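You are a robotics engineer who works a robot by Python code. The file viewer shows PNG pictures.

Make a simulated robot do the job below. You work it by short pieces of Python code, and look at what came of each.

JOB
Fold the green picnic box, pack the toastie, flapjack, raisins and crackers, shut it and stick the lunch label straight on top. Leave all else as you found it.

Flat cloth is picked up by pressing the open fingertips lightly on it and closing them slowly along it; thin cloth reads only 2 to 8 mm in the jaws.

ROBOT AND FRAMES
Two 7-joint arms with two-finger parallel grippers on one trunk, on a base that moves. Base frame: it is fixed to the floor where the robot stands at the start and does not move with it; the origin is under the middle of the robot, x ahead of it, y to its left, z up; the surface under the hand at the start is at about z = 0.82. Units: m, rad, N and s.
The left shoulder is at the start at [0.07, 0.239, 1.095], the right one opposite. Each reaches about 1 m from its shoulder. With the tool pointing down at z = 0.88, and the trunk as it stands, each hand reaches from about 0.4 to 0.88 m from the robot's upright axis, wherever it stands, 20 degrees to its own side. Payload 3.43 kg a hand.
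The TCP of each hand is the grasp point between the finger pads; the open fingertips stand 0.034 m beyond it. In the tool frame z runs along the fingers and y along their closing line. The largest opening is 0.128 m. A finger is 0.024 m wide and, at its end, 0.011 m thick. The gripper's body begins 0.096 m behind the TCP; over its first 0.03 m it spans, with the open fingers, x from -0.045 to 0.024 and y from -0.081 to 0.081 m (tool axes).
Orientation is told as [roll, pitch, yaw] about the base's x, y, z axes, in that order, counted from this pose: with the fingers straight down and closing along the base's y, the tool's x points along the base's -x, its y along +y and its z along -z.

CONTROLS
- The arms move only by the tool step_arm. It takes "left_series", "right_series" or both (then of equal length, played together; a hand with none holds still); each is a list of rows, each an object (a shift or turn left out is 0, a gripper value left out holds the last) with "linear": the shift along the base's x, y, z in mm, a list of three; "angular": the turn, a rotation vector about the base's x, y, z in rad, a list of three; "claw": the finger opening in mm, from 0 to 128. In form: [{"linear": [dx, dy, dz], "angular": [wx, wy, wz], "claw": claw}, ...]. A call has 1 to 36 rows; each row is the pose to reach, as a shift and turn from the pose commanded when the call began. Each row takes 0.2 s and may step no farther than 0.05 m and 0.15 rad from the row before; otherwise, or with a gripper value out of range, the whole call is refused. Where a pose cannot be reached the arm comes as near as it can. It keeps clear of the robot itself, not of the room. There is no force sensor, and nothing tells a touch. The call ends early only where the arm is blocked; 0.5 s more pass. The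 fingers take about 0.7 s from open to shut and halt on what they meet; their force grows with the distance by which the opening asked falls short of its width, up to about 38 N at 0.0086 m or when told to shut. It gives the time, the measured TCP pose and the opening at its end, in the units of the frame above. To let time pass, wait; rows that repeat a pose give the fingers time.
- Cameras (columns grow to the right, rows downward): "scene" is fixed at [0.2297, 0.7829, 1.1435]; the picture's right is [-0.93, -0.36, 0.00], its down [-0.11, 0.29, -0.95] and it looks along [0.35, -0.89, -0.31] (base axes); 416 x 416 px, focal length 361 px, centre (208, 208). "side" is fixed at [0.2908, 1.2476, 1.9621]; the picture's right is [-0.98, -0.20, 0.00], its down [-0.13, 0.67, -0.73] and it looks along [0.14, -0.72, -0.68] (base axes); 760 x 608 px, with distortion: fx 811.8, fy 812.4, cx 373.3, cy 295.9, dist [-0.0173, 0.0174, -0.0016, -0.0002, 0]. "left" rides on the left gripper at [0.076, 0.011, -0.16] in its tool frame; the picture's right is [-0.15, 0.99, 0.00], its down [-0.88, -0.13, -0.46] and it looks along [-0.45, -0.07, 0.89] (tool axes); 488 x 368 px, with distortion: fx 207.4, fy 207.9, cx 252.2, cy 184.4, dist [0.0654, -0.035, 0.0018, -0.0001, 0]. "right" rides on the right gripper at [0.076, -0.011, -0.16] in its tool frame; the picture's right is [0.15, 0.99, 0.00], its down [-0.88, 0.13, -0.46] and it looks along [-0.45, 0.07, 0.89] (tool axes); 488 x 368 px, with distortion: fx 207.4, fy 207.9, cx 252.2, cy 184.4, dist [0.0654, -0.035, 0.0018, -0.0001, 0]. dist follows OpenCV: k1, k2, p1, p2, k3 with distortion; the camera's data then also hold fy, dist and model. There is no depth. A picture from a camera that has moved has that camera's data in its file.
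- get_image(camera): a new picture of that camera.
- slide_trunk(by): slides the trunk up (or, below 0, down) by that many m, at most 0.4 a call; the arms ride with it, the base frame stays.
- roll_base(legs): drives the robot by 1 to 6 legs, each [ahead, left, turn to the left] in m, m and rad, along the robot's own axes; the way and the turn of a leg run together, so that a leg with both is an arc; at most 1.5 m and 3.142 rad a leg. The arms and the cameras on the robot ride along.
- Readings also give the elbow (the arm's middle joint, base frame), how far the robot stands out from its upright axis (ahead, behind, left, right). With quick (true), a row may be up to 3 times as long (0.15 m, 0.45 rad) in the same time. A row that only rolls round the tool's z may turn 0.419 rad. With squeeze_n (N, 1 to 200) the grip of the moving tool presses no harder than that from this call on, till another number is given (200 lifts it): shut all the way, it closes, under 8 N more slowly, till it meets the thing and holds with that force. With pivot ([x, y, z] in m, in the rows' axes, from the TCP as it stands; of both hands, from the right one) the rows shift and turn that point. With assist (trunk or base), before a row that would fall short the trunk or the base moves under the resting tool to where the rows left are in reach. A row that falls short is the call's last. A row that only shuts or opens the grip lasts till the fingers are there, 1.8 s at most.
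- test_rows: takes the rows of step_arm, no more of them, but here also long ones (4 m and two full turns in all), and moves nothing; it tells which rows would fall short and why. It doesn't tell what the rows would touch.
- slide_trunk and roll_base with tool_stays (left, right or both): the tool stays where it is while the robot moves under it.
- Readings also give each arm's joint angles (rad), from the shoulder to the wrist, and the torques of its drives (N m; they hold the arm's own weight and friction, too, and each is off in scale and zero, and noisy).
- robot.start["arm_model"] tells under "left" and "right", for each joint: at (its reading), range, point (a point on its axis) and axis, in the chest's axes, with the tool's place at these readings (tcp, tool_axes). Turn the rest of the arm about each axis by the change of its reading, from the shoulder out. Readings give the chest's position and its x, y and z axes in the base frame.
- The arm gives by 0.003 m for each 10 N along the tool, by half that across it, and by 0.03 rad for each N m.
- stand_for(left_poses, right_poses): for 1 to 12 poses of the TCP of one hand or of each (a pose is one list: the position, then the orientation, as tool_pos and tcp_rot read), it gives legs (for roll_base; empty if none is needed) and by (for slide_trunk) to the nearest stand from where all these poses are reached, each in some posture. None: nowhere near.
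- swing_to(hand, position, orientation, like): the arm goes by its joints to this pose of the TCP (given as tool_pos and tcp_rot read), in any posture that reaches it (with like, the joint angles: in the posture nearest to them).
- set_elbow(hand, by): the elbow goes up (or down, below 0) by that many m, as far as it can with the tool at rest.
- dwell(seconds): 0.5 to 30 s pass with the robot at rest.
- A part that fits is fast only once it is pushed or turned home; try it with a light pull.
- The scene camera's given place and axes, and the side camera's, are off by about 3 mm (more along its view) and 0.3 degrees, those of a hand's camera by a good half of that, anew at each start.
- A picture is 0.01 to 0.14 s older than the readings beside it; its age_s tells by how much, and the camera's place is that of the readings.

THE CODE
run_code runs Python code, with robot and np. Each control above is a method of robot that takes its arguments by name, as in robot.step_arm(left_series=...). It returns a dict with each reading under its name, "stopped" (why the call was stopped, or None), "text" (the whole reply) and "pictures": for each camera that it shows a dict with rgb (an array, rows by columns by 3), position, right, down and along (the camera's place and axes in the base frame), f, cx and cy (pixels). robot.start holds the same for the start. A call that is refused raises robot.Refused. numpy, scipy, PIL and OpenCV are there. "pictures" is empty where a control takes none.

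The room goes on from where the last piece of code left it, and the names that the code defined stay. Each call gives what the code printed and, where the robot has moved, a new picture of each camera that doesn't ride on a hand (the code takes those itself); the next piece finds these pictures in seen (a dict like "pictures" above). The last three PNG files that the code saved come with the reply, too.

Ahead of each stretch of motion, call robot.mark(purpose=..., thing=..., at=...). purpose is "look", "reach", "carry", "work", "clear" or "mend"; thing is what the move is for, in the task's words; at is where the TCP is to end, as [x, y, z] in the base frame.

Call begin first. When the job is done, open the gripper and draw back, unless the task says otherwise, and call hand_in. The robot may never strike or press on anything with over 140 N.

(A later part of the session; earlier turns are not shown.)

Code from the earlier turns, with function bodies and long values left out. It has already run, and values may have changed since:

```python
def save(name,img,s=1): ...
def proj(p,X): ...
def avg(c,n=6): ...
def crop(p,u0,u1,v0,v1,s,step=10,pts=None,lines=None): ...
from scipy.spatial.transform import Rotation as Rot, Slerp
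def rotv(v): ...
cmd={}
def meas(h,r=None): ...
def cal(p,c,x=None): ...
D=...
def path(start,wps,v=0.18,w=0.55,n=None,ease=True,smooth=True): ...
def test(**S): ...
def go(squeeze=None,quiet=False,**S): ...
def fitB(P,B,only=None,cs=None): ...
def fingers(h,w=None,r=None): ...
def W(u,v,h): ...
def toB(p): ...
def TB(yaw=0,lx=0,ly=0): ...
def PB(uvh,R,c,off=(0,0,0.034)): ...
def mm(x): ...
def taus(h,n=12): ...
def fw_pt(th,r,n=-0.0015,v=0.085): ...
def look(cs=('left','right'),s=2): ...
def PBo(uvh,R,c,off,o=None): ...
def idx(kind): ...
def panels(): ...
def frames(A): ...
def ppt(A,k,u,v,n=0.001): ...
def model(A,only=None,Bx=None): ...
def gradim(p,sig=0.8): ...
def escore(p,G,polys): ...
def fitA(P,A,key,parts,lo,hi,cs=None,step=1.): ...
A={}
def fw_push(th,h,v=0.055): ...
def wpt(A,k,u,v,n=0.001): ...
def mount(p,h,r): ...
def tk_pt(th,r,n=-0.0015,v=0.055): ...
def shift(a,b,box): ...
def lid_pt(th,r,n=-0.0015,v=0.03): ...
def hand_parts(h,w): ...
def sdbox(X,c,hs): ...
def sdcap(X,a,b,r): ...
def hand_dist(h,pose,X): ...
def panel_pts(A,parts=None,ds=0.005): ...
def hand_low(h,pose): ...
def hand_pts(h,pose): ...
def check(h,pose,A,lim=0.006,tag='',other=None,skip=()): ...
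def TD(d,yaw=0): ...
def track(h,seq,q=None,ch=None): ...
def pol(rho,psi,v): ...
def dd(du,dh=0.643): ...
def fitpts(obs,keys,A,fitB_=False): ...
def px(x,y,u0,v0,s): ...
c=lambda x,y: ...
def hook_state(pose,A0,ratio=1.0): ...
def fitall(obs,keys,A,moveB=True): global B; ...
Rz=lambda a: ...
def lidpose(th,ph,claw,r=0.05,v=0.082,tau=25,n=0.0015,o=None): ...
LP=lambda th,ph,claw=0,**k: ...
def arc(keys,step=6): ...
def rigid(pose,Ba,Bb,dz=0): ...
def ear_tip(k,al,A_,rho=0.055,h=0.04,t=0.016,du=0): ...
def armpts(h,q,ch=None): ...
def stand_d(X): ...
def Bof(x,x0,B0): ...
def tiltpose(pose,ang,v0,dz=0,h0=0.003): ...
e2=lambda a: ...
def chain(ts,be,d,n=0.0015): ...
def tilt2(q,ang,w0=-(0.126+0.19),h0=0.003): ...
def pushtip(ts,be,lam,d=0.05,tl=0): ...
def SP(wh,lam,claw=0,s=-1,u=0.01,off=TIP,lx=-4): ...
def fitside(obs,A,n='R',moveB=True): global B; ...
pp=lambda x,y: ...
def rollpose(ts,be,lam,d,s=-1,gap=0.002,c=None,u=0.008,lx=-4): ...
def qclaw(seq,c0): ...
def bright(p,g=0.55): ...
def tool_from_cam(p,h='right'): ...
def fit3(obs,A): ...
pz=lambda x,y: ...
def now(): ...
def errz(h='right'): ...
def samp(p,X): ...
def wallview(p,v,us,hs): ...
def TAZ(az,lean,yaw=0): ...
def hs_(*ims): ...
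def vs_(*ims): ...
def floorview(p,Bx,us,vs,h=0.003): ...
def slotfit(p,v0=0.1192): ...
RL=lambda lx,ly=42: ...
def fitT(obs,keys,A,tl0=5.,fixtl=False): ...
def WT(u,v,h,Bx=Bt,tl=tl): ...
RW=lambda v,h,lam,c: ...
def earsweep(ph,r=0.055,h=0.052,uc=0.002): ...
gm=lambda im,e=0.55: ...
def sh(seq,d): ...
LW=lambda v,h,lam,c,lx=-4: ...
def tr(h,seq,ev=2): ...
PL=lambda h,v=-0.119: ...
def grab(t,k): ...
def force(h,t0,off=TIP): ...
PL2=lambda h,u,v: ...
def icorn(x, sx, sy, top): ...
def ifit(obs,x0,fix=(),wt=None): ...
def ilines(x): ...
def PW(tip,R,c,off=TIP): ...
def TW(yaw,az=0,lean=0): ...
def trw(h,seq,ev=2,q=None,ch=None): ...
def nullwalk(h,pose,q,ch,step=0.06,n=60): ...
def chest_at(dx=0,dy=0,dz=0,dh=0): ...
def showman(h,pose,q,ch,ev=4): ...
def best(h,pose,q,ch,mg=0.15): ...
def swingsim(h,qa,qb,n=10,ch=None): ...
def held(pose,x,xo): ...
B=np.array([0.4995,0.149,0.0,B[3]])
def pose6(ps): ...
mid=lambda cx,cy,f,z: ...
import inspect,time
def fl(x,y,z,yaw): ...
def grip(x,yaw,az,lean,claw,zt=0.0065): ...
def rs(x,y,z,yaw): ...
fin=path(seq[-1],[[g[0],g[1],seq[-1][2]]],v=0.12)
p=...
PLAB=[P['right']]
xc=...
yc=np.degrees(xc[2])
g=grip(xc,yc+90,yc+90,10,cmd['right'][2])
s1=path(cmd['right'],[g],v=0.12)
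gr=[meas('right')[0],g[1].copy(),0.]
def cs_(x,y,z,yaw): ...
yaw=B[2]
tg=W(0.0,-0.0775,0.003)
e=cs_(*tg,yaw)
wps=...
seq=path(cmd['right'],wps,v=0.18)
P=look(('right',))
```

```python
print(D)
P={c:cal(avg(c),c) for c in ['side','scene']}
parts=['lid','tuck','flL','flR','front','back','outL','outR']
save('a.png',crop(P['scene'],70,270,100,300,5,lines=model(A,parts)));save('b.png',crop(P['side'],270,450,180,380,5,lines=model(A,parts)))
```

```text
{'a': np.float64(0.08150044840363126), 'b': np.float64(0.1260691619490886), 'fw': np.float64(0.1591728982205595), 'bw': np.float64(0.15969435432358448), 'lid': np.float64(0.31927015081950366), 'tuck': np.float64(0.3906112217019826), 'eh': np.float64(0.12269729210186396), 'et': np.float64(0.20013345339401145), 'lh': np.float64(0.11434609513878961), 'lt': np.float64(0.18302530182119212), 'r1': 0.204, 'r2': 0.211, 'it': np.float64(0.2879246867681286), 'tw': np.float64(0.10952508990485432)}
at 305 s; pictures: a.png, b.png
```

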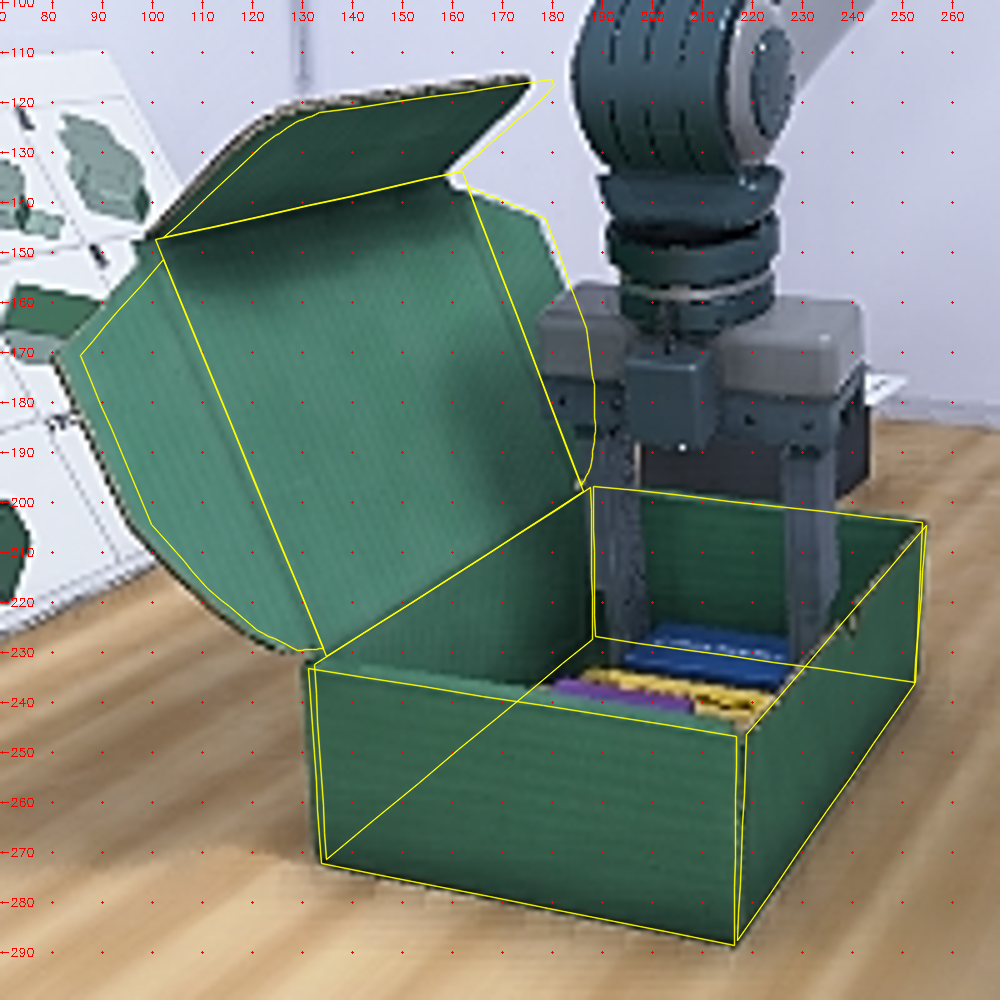

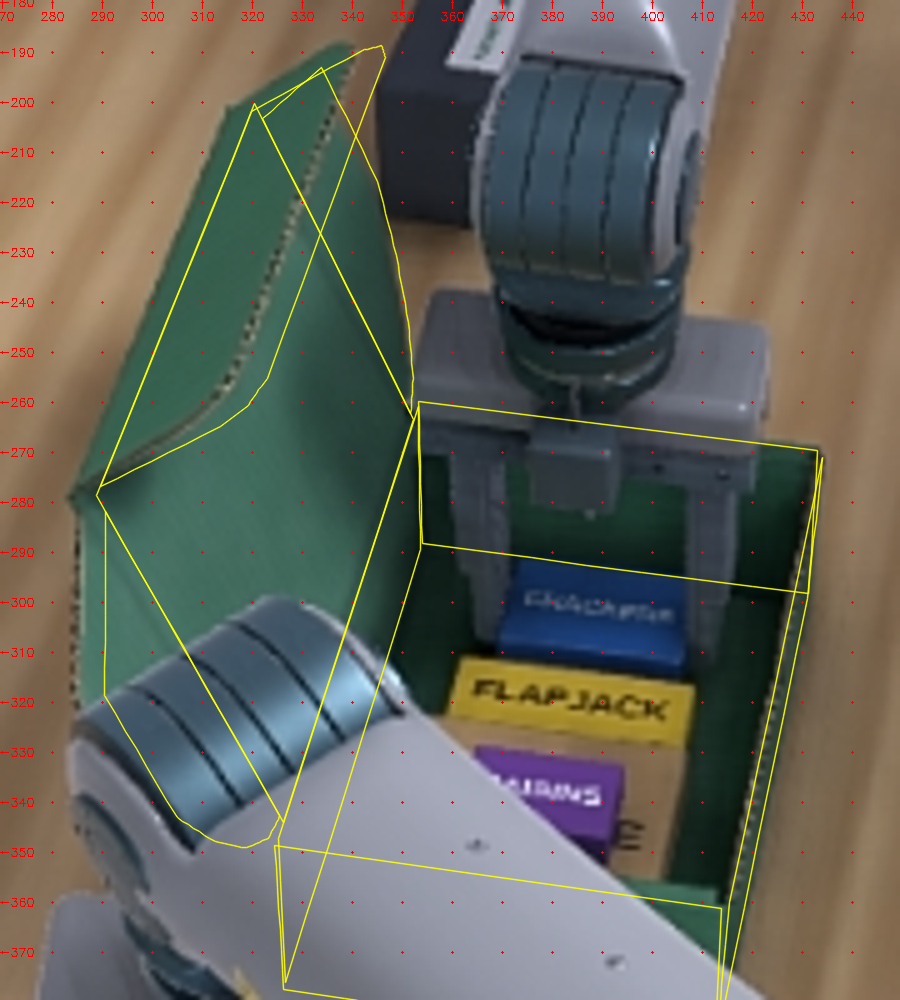

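```python
fitA(P,A,'lid',['lid','tuck','flL','flR'],-32,-15,step=.5);fitA(P,A,'flL',['flL'],-10,15);fitA(P,A,'flR',['flR'],-12,12);fitA(P,A,'tuck',['tuck'],65,85)
from scipy.optimize import minimize
from matplotlib.path import Path as MP
```

```text
lid -25.5 {'side': -26.5, 'scene': -24.0}
flL 6.0 {'side': 5.0, 'scene': 3.0}
flR 0.0 {'side': -1.0, 'scene': 3.0}
tuck 74.0 {'side': 74.0, 'scene': 73.0}
Traceback (most recent call last):
  File "code183", line 3, in <module>
    from matplotlib.path import Path as MP
ModuleNotFoundError: No module named 'matplotlib'
at 305 s; pictures: none, as the robot has not moved
```

```python
from scipy.optimize import minimize
OUT=np.array([(.003,0),(.008,.017),(.022,.036),(.043,.054),(.07,.069),(.128,.069),(.152,0)])
def dmax(r): return np.interp(r,OUT[:,0],OUT[:,1])
HU,HH,LH,LL=0.081,0.0795,0.1143,0.1596
def lidax(al):
    a=np.radians(al);return np.array([-np.cos(a),0,np.sin(a)]),np.array([-np.sin(a),0,-np.cos(a)])
EV=np.array([0,1.,0])
def LP(al,r,v,n=0.,ub=0.):
    er,en=lidax(al);return np.array([HU+ub,0,HH])+np.multiply.outer(r,er)+np.multiply.outer(v,EV)+np.multiply.outer(n,en)
def FP(al,ph,r,d,t=0.,ub=0.):  # left flap; t: inward through the board
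    p=np.radians(ph);return LP(al,r,LH+d*np.cos(p)-t*np.sin(p),d*np.sin(p)+t*np.cos(p),ub)
rr,dd=np.meshgrid(np.arange(.004,.152,.002),np.arange(0,.069,.002));m=dd<dmax(rr)-.0005
re=np.arange(.004,.152,.001)
FR=np.r_[rr[m],re,re];FD=np.r_[dd[m],dmax(re),dmax(re)];FT=np.r_[np.full(m.sum()+len(re),-.0015),np.full(len(re),.0015)]
rr,vv=np.meshgrid(np.r_[np.arange(.02,LL,.003),LL+.001],np.arange(.04,LH,.002));LR=rr.ravel();LV=vv.ravel()
def sdfin(Y,w,s,rad=0.003):
    w=w/2000
    a=sdbox(Y,(0,s*(w+.0055),.0),(.012-rad,.0055-rad,.034-rad))-rad;b=sdbox(Y,(0,s*(w+.0095),-.0485),(.0125-rad,.0095-rad,.0475-rad))-rad
    return np.minimum(a,b)
def HB(yaw,lam,beta): # box-frame orientation, left hand
    return rotv([0,-np.radians(beta),0])@TW(yaw,90,lam)
def hpose(corner,yaw,lam,beta,c):
    R=HB(yaw,lam,beta);return [np.array(corner)-R@np.array([-.012,-(c/2000+.0055),.034]),R,c]
def simulate(seq,mu=0.8,kf=0.135,kl=0.21,mt=0.5,Wt=3.0,al0=114.,ph0=3.,ev=5,sub=3,thy=31,verbose=True):
    x=np.array([al0,ph0,0.]);pl=np.array([al0+0.,ph0+0.]);acc=np.zeros(2);prev=[];last=seq[0];log=[]
    ky=np.array([kl/2,kf]);H=0.45;fine=[]
    for a,b in zip(seq[:-1],seq[1:]):
        sl=Slerp([0,1],Rot.from_matrix([a[1],b[1]]));n=max(1,int(np.ceil((np.linalg.norm(b[0]-a[0])+0.05*Rot.from_matrix(b[1]@a[1].T).magnitude())/0.002)))
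        for t in np.arange(1,n+1)/n: fine.append([a[0]+(b[0]-a[0])*t,sl(t).as_matrix(),a[2]+(b[2]-a[2])*t])
    Fd=0;K=1500.
    for it,ps in enumerate(fine):
        def pts(x,k,idx): return FP(x[0],x[1],FR[idx],FD[idx],FT[idx],x[2]/1000) if k==0 else LP(x[0],LR[idx],LV[idx],np.full(len(LR[idx]),-.0015),x[2]/1000)
        cand=[]
        for k in (0,1):
            Y=(pts(x,k,slice(None))-ps[0])@ps[1]
            for s in (1,-1):
                d=sdfin(Y,ps[2],s)
                if d.min()<0.006: cand.append((k,s,np.argsort(d)[:60]))
        def E(x):
            e=0
            for j in (0,1):
                el=abs(x[j]-pl[j]);y=thy+H*acc[j]
                e+=ky[j]*(np.pi/180)**2*(0.5*el**2 if el<y else 0.5*y*y+y*(el-y)+0.5*H/(1+H)*(el-y)**2)
            for k,s,idx in cand:
                d=sdfin((pts(x,k,idx)-ps[0])@ps[1],ps[2],s).min()
                if d<0: e+=0.5*K*d*d
            for k,i,Yp,nl,N in prev:
                dY=((pts(x,k,[i])-ps[0])@ps[1])[0]-Yp;dY-=nl*(nl@dY);e+=mu*N*np.sqrt(dY@dY+1e-8)
            e+=mt*(Wt/2+max(Fd,-Wt/2))*np.sqrt(((x[2]-x0[2])/1000)**2+1e-10)
            return e*1000
        x0=x.copy();x=minimize(E,x,method='Nelder-Mead',options=dict(initial_simplex=x+np.r_[np.zeros((1,3)),np.diag([-.5,1,-.3])],xatol=.02,fatol=1e-4,maxfev=220)).x
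        F=np.zeros(3);new=[];txt=''
        for k,s,idx in cand:
            Y=(pts(x,k,idx)-ps[0])@ps[1];d=sdfin(Y,ps[2],s);j=d.argmin()
            if d[j]<0:
                nl=(sdfin(Y[j]+np.eye(3)*1e-5,ps[2],s)-d[j]);nl/=np.linalg.norm(nl);N=-K*d[j];new.append((k,idx[j],Y[j],nl,N));F+=ps[1]@nl*N
                txt+=' | %s%s r%.0f %s%.0f N%.1f'%('flap' if k==0 else 'lid','B' if s>0 else 'F',1000*(FR if k==0 else LR)[idx[j]],'d' if k==0 else 'v',1000*(FD if k==0 else LV)[idx[j]],N)
        for k,i,Yp,nl,N in prev:
            dY=((pts(x,k,[i])-ps[0])@ps[1])[0]-Yp;dY-=nl*(nl@dY);F-=ps[1]@dY*mu*N/np.sqrt(dY@dY+1e-8)
        prev=new;Fd=-F[2]
        for j in (0,1):
            el=x[j]-pl[j];y=thy+H*acc[j]
            if abs(el)>y: dp=(abs(el)-y)/(1+H);pl[j]+=np.sign(el)*dp;acc[j]+=dp
        log.append([*x,*F])
        if verbose and (it%ev==0 or it==len(fine)-1): print('%3d al %.0f ph %.0f ub %.1f F %s%s'%(it,*x,F.round(1),txt))
    return np.array(log)
def lin(wps,n=1): return wps
c=62
wps=[hpose((0.150,0.166,0.150),-112,12,0,c),hpose((0.105,0.166,0.150),-112,12,0,c),hpose((0.070,0.163,0.150),-112,12,0,c),hpose((0.044,0.152,0.150),-114,12,5,c),hpose((0.024,0.134,0.150),-116,10,10,c),hpose((0.014,0.114,0.150),-118,8,15,c)]
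t0=time.time();L_=simulate(wps);print(time.time()-t0)
```

```text
0 al 114 ph 3 ub 0.0 F [0. 0. 0.]
  5 al 112 ph 4 ub -0.0 F [-0. -0. -0.] | flapF r128 d68 N0.0
 10 al 108 ph 5 ub -0.0 F [-0.1 -0.  -0.1] | flapF r128 d69 N0.1
 15 al 105 ph 7 ub -0.0 F [-0.2 -0.  -0.1] | flapF r128 d69 N0.2
 20 al 101 ph 8 ub -0.0 F [-0.2 -0.1 -0.1] | flapF r128 d69 N0.2
 25 al 98 ph 10 ub -0.0 F [-0.2 -0.3 -0.2] | flapF r127 d69 N0.3
 30 al 95 ph 13 ub -0.1 F [-0.3 -0.3 -0. ] | flapF r126 d69 N0.4
 35 al 92 ph 15 ub -0.1 F [-0.4 -0.2  0.2] | flapF r106 d64 N0.5
 40 al 88 ph 18 ub -0.1 F [-0.5 -0.2  0.4] | flapF r108 d64 N0.5
 45 al 88 ph 24 ub -0.2 F [-0.6 -0.7  0.4] | flapF r108 d64 N0.9
 50 al 86 ph 28 ub -1.9 F [-0.6 -1.   0.2] | flapF r108 d62 N1.1
 55 al 84 ph 30 ub -4.0 F [-0.9 -0.8  1. ] | flapF r110 d60 N1.3
 60 al 89 ph 13 ub -42.1 F [-0.3 -0.4 -0. ] | flapF r132 d57 N0.4
 65 al 86 ph 14 ub -42.1 F [-0.4 -0.5  0. ] | flapF r132 d52 N0.5
 70 al 83 ph 14 ub -42.2 F [-0.6 -0.6  0.1] | flapF r108 d42 N0.8
 75 al 79 ph 14 ub -42.3 F [-0.6 -0.7  0.1] | flapF r108 d36 N0.5
 80 al 75 ph 11 ub -42.3 F [-0.6 -0.6 -0. ] | flapF r110 d30 N0.6
 85 al 72 ph 9 ub -42.4 F [-0.6 -0.5 -0.1] | flapF r110 d24 N0.9
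 90 al 69 ph 8 ub -42.4 F [-0.6 -0.3 -0.1] | flapF r112 d18 N0.7
 94 al 67 ph 6 ub -42.5 F [-0.6 -0.5 -0.1] | flapF r112 d12 N0.4
3.268601894378662
at 305 s; pictures: none, as the robot has not moved
```

```python
import os;print(os.cpu_count())
src=inspect.getsource(simulate).replace("return e*1000","e+=2e-6*((x[0]-x0[0])**2+0.3*(x[1]-x0[1])**2+(x[2]-x0[2])**2)\n            return e*1000").replace("x0[2])/1000)**2+1e-10","x0[2])/1000)**2+1e-12")
exec(src);SIMSRC=src
def epose(al,ph,rc,s,yaw,lam,beta,c,d=0.069,off=(0,0,0)):
    R=HB(yaw,lam,beta);return [FP(al,ph,rc,d)+np.array(off)-R@np.array([-.012,-(c/2000+.004),.034-s]),R,c]
c=62
def wp1(beta=8,lam=8,yaw=-115,al=(114,106,100,96,93,90,86),rc=(.105,.104,.102,.10,.098,.096,.095),s=.022,d=.068):
    ph=(0,14,30,45,60,76,94)
    w=[epose(a,p,r,s,yaw,lam,beta,c,d=d) for a,p,r in zip(al,ph,rc)]
    return [[w[0][0]+[0.02,0,0],w[0][1],c]]+w
L_=simulate(wp1(),ev=4)
```

```text
2
  0 al 114 ph 3 ub 0.0 F [0. 0. 0.]
  4 al 114 ph 3 ub 0.0 F [0. 0. 0.]
  8 al 114 ph 3 ub -0.0 F [-0. -0.  0.] | flapF r116 d69 N0.0
 12 al 111 ph 5 ub -0.0 F [-0.1 -0.4 -0.1] | flapF r115 d69 N0.4
 16 al 109 ph 8 ub -0.0 F [-0.1 -0.7 -0.1] | flapF r115 d69 N0.7
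 20 al 107 ph 11 ub -0.0 F [-0.1 -0.7  0.4] | flapF r115 d69 N0.7
 24 al 104 ph 13 ub -0.0 F [-0.1 -0.6  0.5] | flapF r116 d69 N0.6
 28 al 102 ph 16 ub -0.0 F [-0.2 -1.5 -0.8] | flapF r116 d69 N1.4
 32 al 101 ph 21 ub -0.0 F [-0.8 -1.8 -1.1] | flapF r116 d69 N1.9
 36 al 100 ph 25 ub -0.0 F [-0.2 -1.5 -0.3] | flapF r115 d69 N1.8
 40 al 98 ph 29 ub -0.0 F [-0.4 -1.2  0.2] | flapF r99 d69 N1.3
 44 al 97 ph 33 ub -0.0 F [ 0.1 -2.4 -1.8] | flapF r118 d69 N2.7
 48 al 96 ph 39 ub -0.0 F [ 0.1 -2.1 -1.3] | flapF r117 d69 N2.2
 52 al 95 ph 44 ub -0.0 F [-0.6 -1.1  0.5] | flapF r97 d69 N1.2
 56 al 93 ph 49 ub -0.2 F [-0.1 -1.6 -0.6] | flapF r99 d69 N1.3
 60 al 92 ph 54 ub -0.2 F [-0.3 -1.5 -0.3] | flapF r88 d66 N1.4
 64 al 90 ph 59 ub -0.4 F [-0.6 -1.3  0.2] | flapF r82 d64 N1.4
 68 al 89 ph 66 ub -0.4 F [-0.  -1.7 -0.7] | flapF r82 d60 N1.6
 72 al 87 ph 72 ub -0.4 F [-0.  -4.4  0.3] | flapB r150 d0 N0.1 | flapF r82 d56 N1.9 | lidB r152 v114 N1.8
 76 al 84 ph 78 ub -0.4 F [ 0.3 -2.3 -1.1] | flapF r82 d56 N2.0 | lidB r161 v110 N0.2
 80 al 83 ph 86 ub -0.4 F [-0.3 -1.9 -0.6] | flapF r82 d56 N1.9
 84 al 81 ph 92 ub -0.6 F [-1.  -2.1 -0. ] | flapF r82 d56 N2.4
 87 al 80 ph 96 ub -0.8 F [ 1.5 -1.2 -2.9] | flapF r82 d56 N4.4
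at 305 s; pictures: none, as the robot has not moved
```

```python
def plan12(off=(0,0,0),c1=84,c2=60,lam=8,yaw=-115):
    T=[(114,0,.110,.024,8,.069,c1),(106,14,.108,.024,8,.069,c1),(100,30,.106,.024,8,.068,c1),(96,45,.104,.024,8,.066,c1),(93,60,.102,.022,9,.063,c1),(90,75,.100,.018,11,.060,c1),(86,88,.097,.012,14,.056,c1-6),
       (80,94,.094,.005,19,.050,c2+4),(70,94,.095,.005,27,.048,c2),(60,94,.094,.005,35,.047,c2),(50,94,.093,.005,44,.046,c2),(42,94,.092,.005,51,.045,c2)]
    w=[epose(a,p,r,s,yaw,lam,b,c,d=d,off=off) for a,p,r,s,b,d,c in T]
    return [[w[0][0]+[0.02,0,0],w[0][1],c1]]+w
L_=simulate(plan12(),ev=5)
for kw,off in [(dict(mu=0.4),(0,0,0)),(dict(mu=1.1,ph0=-2),(0,0,0)),(dict(mt=0.3,Wt=2.5),(0,0,0)),(dict(kl=0.13),(0,0,0)),(dict(kl=0.3),(0,0,0)),({},(0.005,0.003,0.003)),({},(-0.005,-0.003,-0.003))]:
    L_=simulate(plan12(off),verbose=False,**kw);print(kw,off,[tuple(np.round(l[:3]).astype(int).tolist()) for l in L_[20::12]],L_[-1,:3].round())
```

```text
0 al 114 ph 3 ub 0.0 F [0. 0. 0.]
  5 al 114 ph 3 ub 0.0 F [0. 0. 0.]
 10 al 114 ph 3 ub 0.0 F [-0. -0.  0.] | flapF r115 d69 N0.0
 15 al 110 ph 6 ub -0.0 F [-0.1 -0.5 -0.2] | flapF r114 d69 N0.5
 20 al 107 ph 9 ub -0.0 F [-0.1 -0.8 -0.1] | flapF r114 d69 N0.8
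 25 al 104 ph 12 ub -0.0 F [-0.1 -0.6  0.4] | flapF r115 d69 N0.6
 30 al 103 ph 17 ub -0.0 F [-0.2 -1.7 -0.9] | flapF r115 d69 N1.6
 35 al 101 ph 23 ub -0.0 F [-0.2 -1.8 -0.8] | flapF r116 d69 N1.7
 40 al 99 ph 29 ub -0.0 F [-0.3 -1.3  0.4] | flapF r115 d69 N1.3
 45 al 98 ph 35 ub -0.0 F [ 0.1 -2.4 -1.8] | flapF r119 d69 N2.8
 50 al 97 ph 42 ub -0.0 F [ 0.1 -2.  -1.3] | flapF r118 d69 N1.8
 55 al 96 ph 49 ub -0.0 F [-0.  -1.7 -0.8] | flapF r118 d69 N1.5
 60 al 95 ph 56 ub -0.0 F [-0.1 -1.5 -0.5] | flapF r117 d69 N1.4
 65 al 94 ph 63 ub -0.0 F [-0.1 -1.7 -0.5] | flapF r82 d62 N1.5
 70 al 93 ph 70 ub -0.1 F [-0.6 -1.6  0.3] | flapF r84 d58 N1.7
 75 al 93 ph 77 ub -1.0 F [-0.6 -1.7  0.3] | flapF r84 d58 N1.8
 80 al 92 ph 84 ub -2.1 F [ 0.5 -1.8  0.2] | flapF r84 d56 N1.8
 85 al 90 ph 90 ub -3.9 F [-0.1 -1.7 -1.4] | flapF r84 d54 N3.1 | lidB r161 v90 N0.9
 90 al 86 ph 89 ub -4.7 F [ 1.4 -1.5  2.7] | flapF r88 d50 N5.7 | lidB r161 v90 N1.2
 95 al 82 ph 88 ub -6.7 F [ 7.  -5.3 -2. ] | flapF r96 d48 N7.9 | lidB r161 v92 N1.1
100 al 78 ph 87 ub -6.6 F [ 5.7 -5.4  2.5] | flapF r96 d46 N7.9
105 al 75 ph 87 ub -6.6 F [-5.2  1.5 -7.7] | flapF r94 d46 N8.0 | lidB r161 v92 N0.2
110 al 58 ph 57 ub -24.5 F [-0.3  0.5 -4.3] | flapF r88 d8 N6.6
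115 al 53 ph 53 ub -24.1 F [ 0.3 -0.  -0.4] | flapF r122 d12 N5.7
120 al 48 ph 45 ub -23.4 F [ 9.8 -3.9 -0.4] | flapF r100 d4 N7.7 | lidF r104 v114 N0.8
125 al 43 ph 46 ub -22.2 F [ 7.5 -3.1  4.2] | flapF r98 d4 N7.8 | lidF r104 v114 N1.1
130 al 39 ph 46 ub -20.9 F [ 8.9 -4.7  0.9] | flapF r96 d4 N7.8 | lidF r101 v114 N1.3
135 al 35 ph 46 ub -19.8 F [-3.1  3.  -4.9] | flapF r86 d6 N7.9 | lidF r101 v114 N1.5
140 al 31 ph 47 ub -19.0 F [-2.5 -0.6 -9.3] | flapF r88 d6 N8.0 | lidF r101 v114 N1.2
145 al 28 ph 48 ub -18.4 F [ -1.1   0.1 -10.2] | flapF r94 d6 N8.0 | lidF r104 v114 N0.3
150 al 25 ph 51 ub -18.0 F [-0.7  0.8 -9.9] | flapF r90 d8 N8.0
{'mu': 0.4} (0, 0, 0) [(107, 9, 0), (101, 19, 0), (98, 34, 0), (96, 51, 0), (94, 67, 0), (91, 84, -1), (84, 90, -6), (76, 91, -5), (68, 93, -5), (60, 93, -5), (52, 94, -5)] [46. 94. -5.]
{'mu': 1.1, 'ph0': -2} (0, 0, 0) [(106, 5, 0), (102, 19, -1), (99, 34, -1), (96, 51, -1), (94, 67, -1), (92, 84, -3), (85, 91, -6), (77, 91, -6), (68, 91, -4), (59, 91, -3), (51, 91, -2)] [45. 92. -1.]
{'mt': 0.3, 'Wt': 2.5} (0, 0, 0) [(107, 9, 0), (102, 20, 0), (98, 34, 0), (96, 51, 0), (94, 67, 0), (92, 84, -3), (114, 39, -8), (114, 39, -8), (114, 39, -8), (114, 39, -8), (114, 39, -8)] [114.  39.  -8.]
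{'kl': 0.13} (0, 0, 0) [(107, 8, 0), (102, 19, 0), (98, 33, 0), (95, 50, 0), (93, 67, 0), (91, 84, -1), (83, 91, -2), (75, 91, -1), (67, 91, 0), (59, 92, 1), (51, 92, 2)] [44. 92.  3.]
{'kl': 0.3} (0, 0, 0) [(108, 9, 0), (103, 21, 0), (99, 34, 0), (96, 51, 0), (94, 68, 0), (92, 84, -1), (85, 84, -10), (59, 45, -24), (49, 45, -23), (39, 46, -20), (29, 45, -17)] [ 21.  46. -16.]
{} (0.005, 0.003, 0.003) [(111, 5, 0), (106, 17, 0), (102, 32, 0), (99, 48, 0), (96, 65, 0), (93, 81, 0), (86, 86, -6), (78, 87, -4), (69, 87, -1), (60, 87, 0), (52, 88, 1)] [45. 88.  3.]
{} (-0.005, -0.003, -0.003) [(103, 11, 0), (98, 22, 0), (94, 35, -1), (92, 51, -1), (90, 69, -2), (89, 86, -5), (83, 92, -8), (75, 90, -9), (51, 59, -26), (41, 57, -24), (32, 55, -22)] [ 24.  56. -21.]
at 305 s; pictures: none, as the robot has not moved
```

```python
MIR=np.diag([1,-1.,1])
def wp(h,ps):
    p,R,c=ps
    if h=='right': p=MIR@p;R=MIR@R@MIR
    return [W(*p),Rz(B[2])@R,float(c)]
c1,c2=84,60
TT=[(114,0,.110,.024,8,.069,c1),(106,14,.108,.024,8,.069,c1),(100,30,.106,.024,8,.068,c1),(96,45,.104,.024,8,.066,c1),(93,60,.102,.022,9,.063,c1),(90,75,.100,.018,11,.060,c1),(87,89,.097,.012,13,.056,c1-5),
    (82,97,.094,.006,17,.050,c2+5),(72,97,.095,.005,25,.048,c2),(62,97,.094,.005,34,.047,c2),(52,96,.094,.005,42,.046,c2),(44,95,.094,.005,49,.044,c2)]
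KP=[epose(a,p,r,s,-115,8,b,c,d=d) for a,p,r,s,b,d,c in TT]
K0=[KP[0][0]+[0.016,0,0],KP[0][1],c1]
def AA(al,ph,tk=74): return {**A,'lid':180-A['back']-al,'flL':ph,'flR':ph,'tuck':tk}
print(A['back'],A['lid'])
for (a,p,*_),k in zip(TT,KP):
    for h,o in (('left','right'),('right','left')): check(h,wp(h,k),AA(a,p),0.012,'%s %d %d'%(h[0],a,p),other=wp(o,k))
c0=cmd['right'];o=[c0[0],c0[1],88.]
s1=[o,o]+path(o,[[c0[0]+[0,0,0.045],c0[1],88],[c0[0]+[0.0,-0.02,0.098],TW(94,90,6),88]],v=0.18)
kr=wp('right',K0);kl_=wp('left',K0)
sR=path(s1[-1],[[[0.515,-0.035,0.985],TW(104,180,6),86],[[0.585,-0.092,1.0],kr[1],c1],[kr[0]+[0.004,-0.05,0],kr[1],c1],kr],v=0.18)
sL=path(cmd['left'],[[kl_[0]+[-0.02,0.085,0.005],kl_[1],c1],kl_],v=0.15,n=len(sR));sR=qclaw(sR,88)
for h,s in (('right',s1+sR),('left',sL)):
    for i,x in enumerate(s):
        if i%2==0 or i==len(s)-1: check(h,x,A,0.02,'%s %d st %.2f'%(h[0],i,stand_d(hand_pts(h,x))))
    full=s+path(s[-1],[wp(h,k) for k in KP],v=0.1);trw(h,full,3)
    test(**{h:full})
```

```text
90.3 -25.5
l 114 0 tip-/flL -0.4; fing-/flL 2.8
r 114 0 tip+/flR -0.4; fing+/flR 2.8
l 106 14 tip-/flL -0.3; fing-/flL 1.4
r 106 14 tip+/flR -0.3; fing+/flR 1.4
l 100 30 tip-/flL -0.6; fing-/flL 0.1
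r 100 30 tip+/flR -0.6; fing+/flR -0.4
l 96 45 tip-/flL -1.2; fing-/flL -1.2
r 96 45 tip+/flR -1.2; fing+/flR -1.2
l 93 60 tip-/flL -0.7; fing-/flL -0.5
r 93 60 tip+/flR -0.8; fing+/flR -0.5
l 90 75 fing+/lid 11.3; fing+/tuck 11.3; tip-/flL -1.6; fing-/flL 0.3
r 90 75 fing-/lid 11.3; fing-/tuck 11.3; tip+/flR -1.1; fing+/flR 0.9
l 87 89 fing+/lid 9.0; fing+/tuck 9.0; tip-/flL -1.0; fing-/flL 2.4
r 87 89 fing-/lid 9.0; fing-/tuck 9.0; tip+/flR -1.5; fing+/flR 1.9
l 82 97 tip+/lid 7.5; fing+/lid 3.1; fing+/tuck 3.2; fing-/tuck 9.6; tip-/flL -0.1; fing-/flL 2.2
r 82 97 tip-/lid 7.2; fing-/lid 3.1; fing+/tuck 9.6; fing-/tuck 3.2; tip+/flR -0.8; fing+/flR 3.1
l 72 97 tip+/lid 5.9; fing+/lid 2.8; fing+/tuck 2.7; fing-/tuck 7.9; tip-/flL -1.8; fing-/flL 3.0
r 72 97 tip-/lid 6.1; fing-/lid 2.8; fing+/tuck 7.9; fing-/tuck 2.7; tip+/flR -0.8; fing+/flR 2.5
l 62 97 tip+/lid 7.7; fing+/lid 4.7; fing+/tuck 4.6; fing-/tuck 8.1; tip-/flL -1.2; fing-/flL 2.7
r 62 97 tip-/lid 7.9; fing-/lid 4.7; fing+/tuck 8.1; fing-/tuck 4.6; tip+/flR -1.4; fing+/flR 3.0
l 52 96 tip+/lid 10.1; fing+/lid 7.7; fing+/tuck 7.7; fing-/tuck 8.8; tip-/flL -0.6; fing-/flL 2.3
r 52 96 tip-/lid 10.3; fing-/lid 7.7; fing+/tuck 8.8; fing-/tuck 7.8; tip+/flR -1.3; fing+/flR 2.3
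l 44 95 fing+/lid 10.8; fing+/tuck 10.8; fing-/tuck 9.7; tip-/flL -0.8; fing-/flL 2.8
r 44 95 fing-/lid 10.8; fing+/tuck 9.6; fing-/tuck 10.8; tip+/flR -0.2; fing+/flR 2.7
r 0 st 0.23 tip+/base 6.9; tip-/base 6.9; fing+/front 17.5; tip+/table 7.8; tip-/table 7.8
r 2 st 0.24 fing+/front 18.0
r 4 st 0.24 clear
r 6 st 0.22 clear
r 8 st 0.15 clear
r 10 st 0.10 tip-/flR 14.3
r 12 st 0.10 clear
r 14 st 0.12 clear
r 16 st 0.16 tip+/flR 4.6; fing+/flR 3.4
0 [0.496 0.07  0.83 ] 88.0 [ 1.04  0.36 -1.83  1.71  0.98 -1.42 -0.06] 0.0001 [ 0.45 -0.19  1.22] 0.59 ymin -0.194
3 [0.496 0.07  0.88 ] 88.0 [ 1.11  0.39 -1.79  1.82  1.04 -1.48 -0.03] 0.0 [ 0.46 -0.21  1.25] 0.52 ymin -0.206
6 [0.498 0.034 0.932] 88 [ 1.18  0.55 -1.76  2.    1.07 -1.45 -0.13] 0.0 [ 0.45 -0.27  1.28] 0.52 ymin -0.268
9 [ 0.532 -0.054  0.956] 88 [ 1.24  0.83 -1.77  2.07  1.04 -1.23 -0.51] 0.0 [ 0.39 -0.37  1.33] 0.44 ymin -0.368
12 [ 0.632 -0.085  0.974] 84.0 [ 1.31  0.85 -1.74  1.79  1.27 -1.06 -1.01] 0.0 [ 0.4  -0.37  1.35] 0.73 ymin -0.373
15 [ 0.694 -0.044  0.984] 84.0 [ 1.34  0.69 -1.72  1.58  1.36 -1.08 -1.08] 0.0 [ 0.44 -0.32  1.35] 0.85 ymin -0.321
18 [ 0.662 -0.022  0.987] 84.0 [ 1.34  0.7  -1.73  1.7   1.29 -1.1  -0.95] 0.0 [ 0.44 -0.32  1.35] 0.81 ymin -0.324
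21 [ 0.607 -0.009  0.993] 84.0 [ 1.34  0.74 -1.75  1.9   1.21 -1.13 -0.78] 0.0 [ 0.43 -0.34  1.35] 0.61 ymin -0.339
24 [0.57  0.032 0.992] 82.8 [ 1.31  0.7  -1.76  2.05  1.03 -1.18 -0.56] 0.0 [ 0.44 -0.32  1.34] 0.46 ymin -0.323
27 [0.535 0.043 0.984] 60.0 [ 1.18  0.7  -1.83  2.28  0.49 -1.32 -0.27] 0.0 [ 0.42 -0.33  1.3 ] 0.23 ymin -0.325
30 [0.511 0.041 0.961] 60.0 [ 0.97  0.69 -1.96  2.33 -0.12 -1.5  -0.15] 0.0 [ 0.38 -0.32  1.23] 0.18 ymin -0.320
31 [0.509 0.041 0.957] 60.0 [ 0.94  0.68 -1.98  2.32 -0.22 -1.52 -0.13] 0.0 [ 0.38 -0.32  1.22] 0.19 ymin -0.319
TEST 32 rows: every row is in reach
l 0 st 0.72 clear
l 2 st 0.69 clear
l 4 st 0.65 clear
l 6 st 0.60 clear
l 8 st 0.54 clear
l 10 st 0.50 tip-/flL 9.6; fing-/flL 6.8
0 [0.504 0.537 1.011] 5.8 [ 0.93  1.23 -1.24  2.01  1.41 -1.27 -0.78] 0.0 [0.24 0.8  1.34] 0.51 ymin 0.405
3 [0.598 0.489 0.999] 40.7 [ 1.01  0.99 -1.25  1.81  1.32 -1.32 -0.96] 0.0 [0.32 0.75 1.3 ] 0.68 ymin 0.405
6 [0.658 0.423 0.991] 75.6 [ 1.06  0.8  -1.29  1.69  1.21 -1.33 -1.11] 0.0 [0.38 0.69 1.29] 0.68 ymin 0.405
9 [0.686 0.337 0.985] 84.0 [ 1.09  0.62 -1.32  1.61  1.15 -1.35 -1.06] 0.0 [0.43 0.63 1.27] 0.66 ymin 0.356
12 [0.659 0.32  0.987] 84.0 [ 1.07  0.62 -1.33  1.7   1.12 -1.37 -0.97] 0.0 [0.42 0.63 1.27] 0.64 ymin 0.338
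15 [0.604 0.306 0.993] 84.0 [ 1.05  0.66 -1.35  1.9   1.07 -1.42 -0.82] 0.0 [0.41 0.64 1.26] 0.59 ymin 0.324
18 [0.567 0.263 0.992] 82.8 [ 1.01  0.6  -1.38  2.03  0.94 -1.47 -0.65] 0.0 [0.41 0.62 1.24] 0.48 ymin 0.282
21 [0.533 0.252 0.984] 60.0 [ 0.91  0.61 -1.5   2.26  0.47 -1.53 -0.45] 0.0 [0.39 0.63 1.21] 0.26 ymin 0.270
24 [0.509 0.253 0.961] 60.0 [ 0.74  0.61 -1.68  2.3  -0.13 -1.56 -0.36] 0.0 [0.34 0.63 1.16] 0.21 ymin 0.271
25 [0.507 0.254 0.957] 60.0 [ 0.71  0.61 -1.71  2.29 -0.23 -1.56 -0.35] 0.0 [0.33 0.63 1.15] 0.22 ymin 0.271
TEST 26 rows: every row is in reach
at 305 s; pictures: scene, side
```

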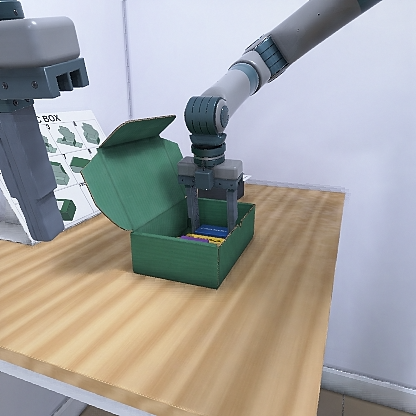

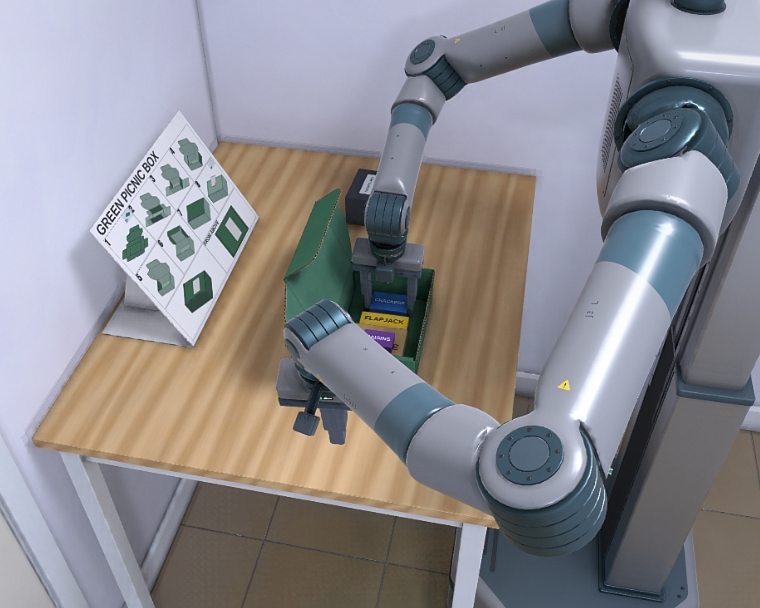

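```python
from scipy.optimize import brentq
rr,vv=np.meshgrid(np.r_[np.arange(.03,LL,.001),LL+.001],np.arange(.05,LH,.001));LR2=rr.ravel();LV2=vv.ravel()
def backgap(ps,al):
    Y=(LP(al,LR2,LV2,np.full(len(LR2),-.0015))-ps[0])@ps[1];d=sdfin(Y,ps[2],1);j=d.argmin();return d[j],LR2[j],LV2[j]
def cup(al,ph,r,beta,c,gap=0.0):
    ds=np.arange(0.03,0.07,0.0005);g=[backgap(epose(al,ph,r,.005,-115,8,beta,c,d=d),al)[0] for d in ds]
    d=ds[np.argmax(np.array(g)<gap)];ps=epose(al,ph,r,.005,-115,8,beta,c,d=d);print(al,'d %.4f'%d,np.round(backgap(ps,al),4));return ps
TC=[(82,97,.094,16,c2+4),(72,97,.096,23,c2),(62,97,.098,28,c2),(52,96,.101,31,c2),(42,95,.105,33,c2)]
KC=[cup(*t) for t in TC];KS=KP[:7]
for (a,p,*_),k in zip(TC,KC):
    for h,o in (('left','right'),): check(h,wp(h,k),AA(a,p),0.02,'%s %d %d'%(h[0],a,p),other=wp(o,k))
K0=[KP[0][0]+[0.02,0.006,0],KP[0][1],c1]
c0=cmd['right'];o=[c0[0],c0[1],88.]
s1=[o,o]+path(o,[[c0[0]+[0,0,0.045],c0[1],88],[c0[0]+[0.0,-0.02,0.098],TW(94,90,6),88]],v=0.18)
kr=wp('right',K0);kl_=wp('left',K0)
sR=path(s1[-1],[[[0.515,-0.04,0.985],TW(104,180,6),86],[[0.58,-0.098,1.0],kr[1],c1],[kr[0]+[-0.012,-0.04,0],kr[1],c1],kr],v=0.18)
sL=path(cmd['left'],[[kl_[0]+[-0.03,0.085,0.005],kl_[1],c1],kl_],v=0.15,n=len(sR));sR=qclaw(sR,88);sL=qclaw(sL,0)
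for h,s in (('right',sR),('left',sL)):
    for i,x in enumerate(s): check(h,x,A,0.02,'%s %d %.0f'%(h[0],i,x[2]))
print(min(t[2][1] for t in track('right',s1+sR)))
```

```text
82 d 0.0530 [-0.     0.161  0.088]
72 d 0.0525 [-0.     0.161  0.09 ]
62 d 0.0580 [-0.     0.141  0.087]
52 d 0.0580 [-0.     0.095  0.083]
42 d 0.0565 [-0.     0.09   0.084]
l 82 97 tip+/lid 4.4; fing+/lid 0.4; fing+/tuck 0.5; fing-/tuck 9.9; tip+/flL 16.9; fing+/flL 13.2; tip-/flL -1.7; fing-/flL 2.8
l 72 97 tip+/lid 2.8; fing+/lid 0.5; fing+/tuck 0.7; fing-/tuck 7.5; tip+/flL 15.1; fing+/flL 12.2; tip-/flL -1.7; fing-/flL 2.7
l 62 97 tip+/lid 0.5; fing+/lid 0.3; fing+/tuck 0.8; fing-/tuck 6.3; tip+/flL 13.4; fing+/flL 11.7; tip-/flL -1.5; fing-/flL 1.7
l 52 96 tip+/lid 0.4; fing+/lid 4.2; fing+/tuck 7.8; fing-/tuck 6.6; tip+/flL 15.1; fing+/flL 15.5; tip-/flL -1.4; fing-/flL 1.6
l 42 95 tip+/lid 1.2; fing+/lid 8.7; fing+/tuck 17.6; fing-/tuck 7.1; tip+/flL 13.9; fing+/flL 18.6; tip-/flL -1.1; fing-/flL 1.0
r 0 88 clear
r 1 88 clear
r 2 88 clear
r 3 88 clear
r 4 88 clear
r 5 84 clear
r 6 84 clear
r 7 84 clear
r 8 84 clear
r 9 84 clear
r 10 84 tip+/flR 11.6; fing+/flR 10.5
l 0 6 clear
l 1 18 clear
l 2 30 clear
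l 3 42 clear
l 4 53 clear
l 5 65 clear
l 6 77 clear
l 7 84 clear
l 8 84 clear
l 9 84 clear
l 10 84 tip-/flL 16.1; fing-/flL 13.9
-0.3949339246580185
at 305 s; pictures: none, as the robot has not moved
```

```python
c2=56
TC=[(82,97,.094,16,c2+7),(72,97,.096,23,c2+3.5),(62,97,.098,28,c2),(52,96,.101,31,c2),(42,95,.105,33,c2)]
KC=[cup(*t) for t in TC]
sR=path(s1[-1],[[[0.53,-0.045,0.968],TW(102,60,8),86],[[0.59,-0.092,0.975],TW(112,60,5),c1],[kr[0]+[-0.012,-0.04,-0.012],TW(115,-130,5),c1],kr],v=0.18)
sL=path(cmd['left'],[[kl_[0]+[-0.03,0.085,0.005],kl_[1],c1],kl_],v=0.15,n=len(sR));sR=qclaw(sR,88);sL=qclaw(sL,0)
for i,x in enumerate(sR): check('right',x,A,0.025,'%d %.0f %.3f'%(i,x[2],stand_d(hand_pts('right',x))))
print([round(t[2][1],3) for t in track('right',s1+sR)])
```

```text
82 d 0.0520 [-0.     0.161  0.089]
72 d 0.0520 [-0.     0.161  0.09 ]
62 d 0.0545 [-0.     0.14   0.089]
52 d 0.0540 [-0.     0.095  0.085]
42 d 0.0525 [-0.     0.091  0.086]
0 88 0.214 clear
1 88 0.176 rail/tuck 22.6; body/tuck 24.7
2 88 0.143 body/tuck 16.5; tip-/flR 22.0; fing-/flR 22.7
3 88 0.113 tip-/flR 17.1; fing-/flR 10.9
4 88 0.088 tip-/flR 22.3; fing-/flR 15.8
5 84 0.084 clear
6 84 0.094 clear
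7 84 0.108 clear
8 84 0.132 clear
9 84 0.151 tip+/flR 11.6; fing+/flR 10.5
[np.float64(-0.194), np.float64(-0.194), np.float64(-0.198), np.float64(-0.206), np.float64(-0.231), np.float64(-0.246), np.float64(-0.262), np.float64(-0.29), np.float64(-0.309), np.float64(-0.325), np.float64(-0.337), np.float64(-0.335), np.float64(-0.328), np.float64(-0.321), np.float64(-0.317), np.float64(-0.312)]
at 305 s; pictures: none, as the robot has not moved
```

```python
sR=path(s1[-1],[[[0.52,-0.055,0.968],TW(102,80,6),86],[[0.585,-0.097,0.975],TW(112,60,4),c1],[kr[0]+[-0.012,-0.04,-0.012],TW(115,-130,5),c1],kr],v=0.18)
sL=path(cmd['left'],[[kl_[0]+[-0.03,0.085,0.005],kl_[1],c1],kl_],v=0.15,n=len(sR));sR=qclaw(sR,88);sL=qclaw(sL,0)
em=min(t[2][1] for t in track('right',s1+sR));print(em)
assert em>-0.37
robot.mark(purpose='clear',thing='crackers',at=s1[-1][0].tolist())
r=go(right=s1,quiet=True)
robot.mark(purpose='reach',thing='dust flaps of the picnic box lid',at=kr[0].tolist())
r=go(left=sL,right=sR,squeeze=200)
P={c:cal(robot.get_image(camera=c)['pictures'][c],c) for c in ['side','scene','left','right']}
parts=['lid','tuck','flL','flR','front','back','outL','outR']
save('a.png',crop(P['left'],0,488,0,368,2,step=0,lines=model(A,parts)));save('b.png',crop(P['right'],0,488,0,368,2,step=0,lines=model(A,parts)))
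```

```text
-0.34630701213009746
left [0.6855, 0.3319, 1.0186] open 84.0 err mm [-1.1  0.7  1.1] rot [ 0.     0.001 -0.004] 
    q [ 1.09  0.6  -1.32  1.61  1.14 -1.36 -1.05] elbow [0.432 0.622 1.268] tau [30.08  3.38  8.37  1.33 -0.04 -0.57 -0.2 ]
right [0.6893, -0.0331, 1.0177] open 84.6 err mm [-0.8  0.1  0.2] rot [-0.002 -0.     0.004] 
    q [ 1.31  0.68 -1.66  1.61  1.31 -1.14 -1.04] elbow [ 0.441 -0.316  1.341] tau [33.78  5.43  9.07  0.   -0.16  0.26  0.19]
  t 311.5 base [0.0306, 0.1639, 0.011] chest [0.0351, 0.1626, 1.4339]
at 312 s; pictures: scene, side, a.png, b.png
```

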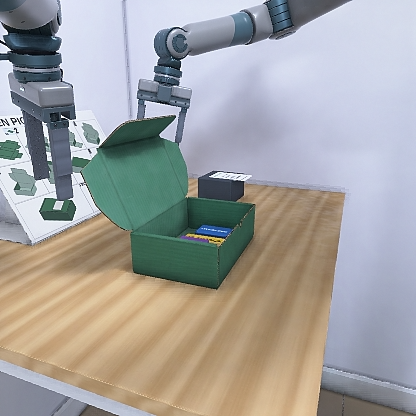

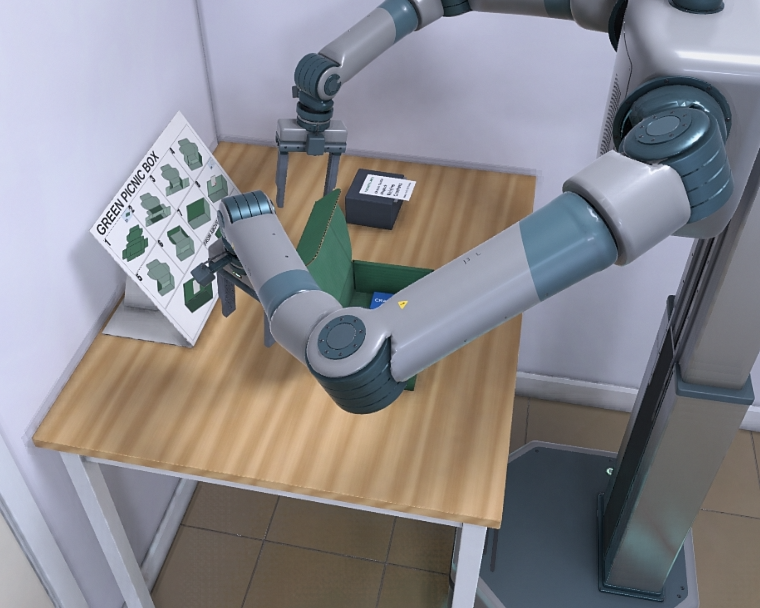

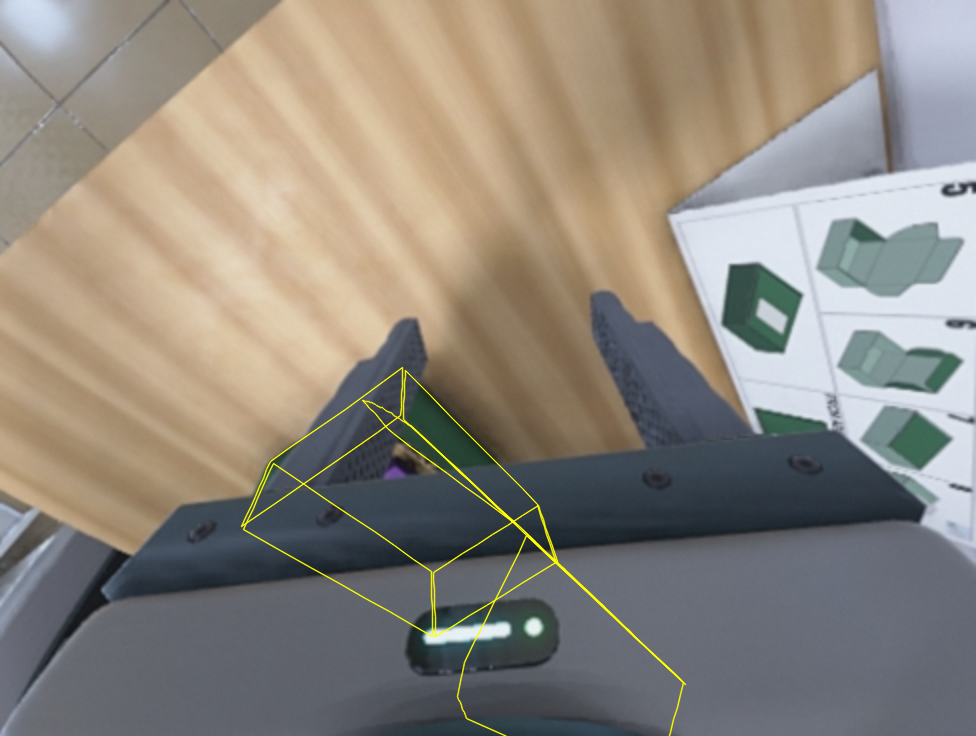

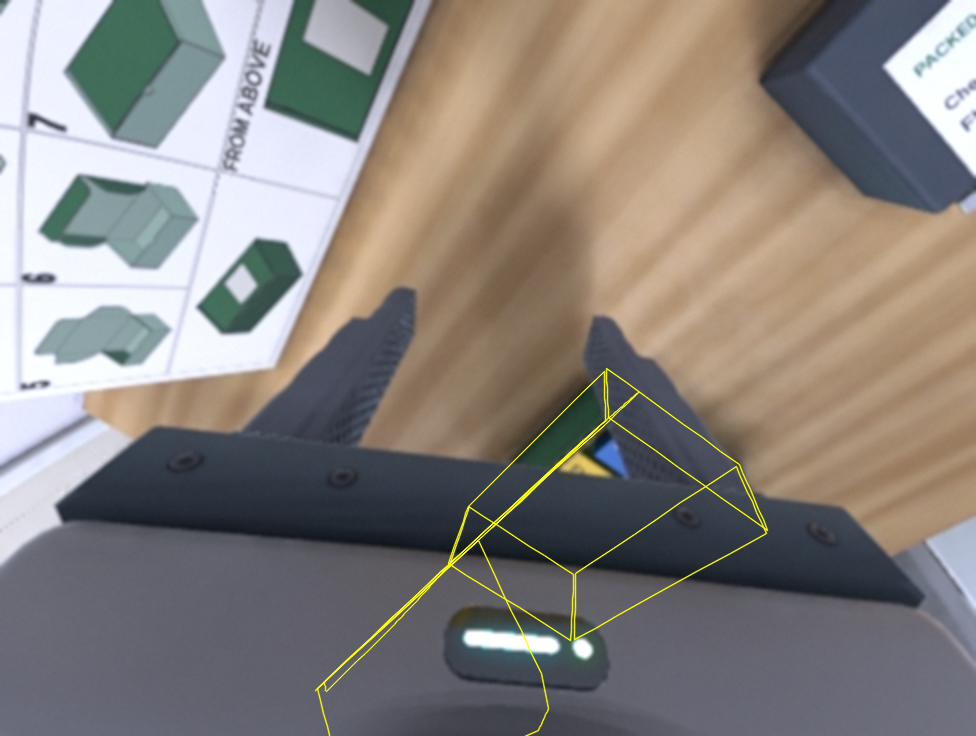

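```python
PCARD=[P['right'],P['left']]
def both(K,v=0.07,w=0.3):
    sL=path(cmd['left'],[wp('left',k) for k in K],v=v,w=w);sR=path(cmd['right'],[wp('right',k) for k in K],n=len(sL))
    return qclaw(sL,cmd['left'][2]),qclaw(sR,cmd['right'][2])
sL,sR=both(KS[:5]);print(len(sL),len(sR))
robot.mark(purpose='work',thing='dust flaps of the picnic box lid',at=sR[-1][0].tolist())
r=go(left=sL,right=sR)
def pics(A_,parts=['lid','tuck','flL','flR','front','outL']):
    global P
    P={c:cal(avg(c,3),c) for c in ['side','scene','left','right']}
    save('a.png',crop(P['scene'],70,290,90,310,4.5,lines=model(A_,parts)));save('b.png',crop(P['side'],270,470,180,400,4.5,lines=model(A_,parts)))
    save('c.png',np.hstack([crop(P[c],0,488,0,290,2,step=0,lines=model(A_,parts)) for c in ('left','right')]))
pics(AA(93,60))
```

```text
11 11
left [0.5722, 0.2885, 1.0248] open 84.0 err mm [-0.3  1.6  0.4] rot [ 0.003  0.005 -0.002] 
    q [ 1.03  0.64 -1.36  1.99  1.02 -1.45 -0.72] elbow [0.409 0.635 1.256] tau [24.19  0.04  5.95  2.12  0.11 -0.19  0.18]
right [0.5725, 0.0068, 1.0268] open 84.6 err mm [-2.7 -2.1  2.4] rot [-0.    -0.007  0.003] 
    q [ 1.29  0.74 -1.71  2.02  1.1  -1.2  -0.66] elbow [ 0.426 -0.335  1.339] tau [28.37  2.01  9.57  3.3   0.03  0.59  0.35]
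  t 314.2 base [0.0306, 0.1639, 0.011] chest [0.0348, 0.1632, 1.4348]
at 314 s; pictures: scene, side, a.png, b.png, c.png
```

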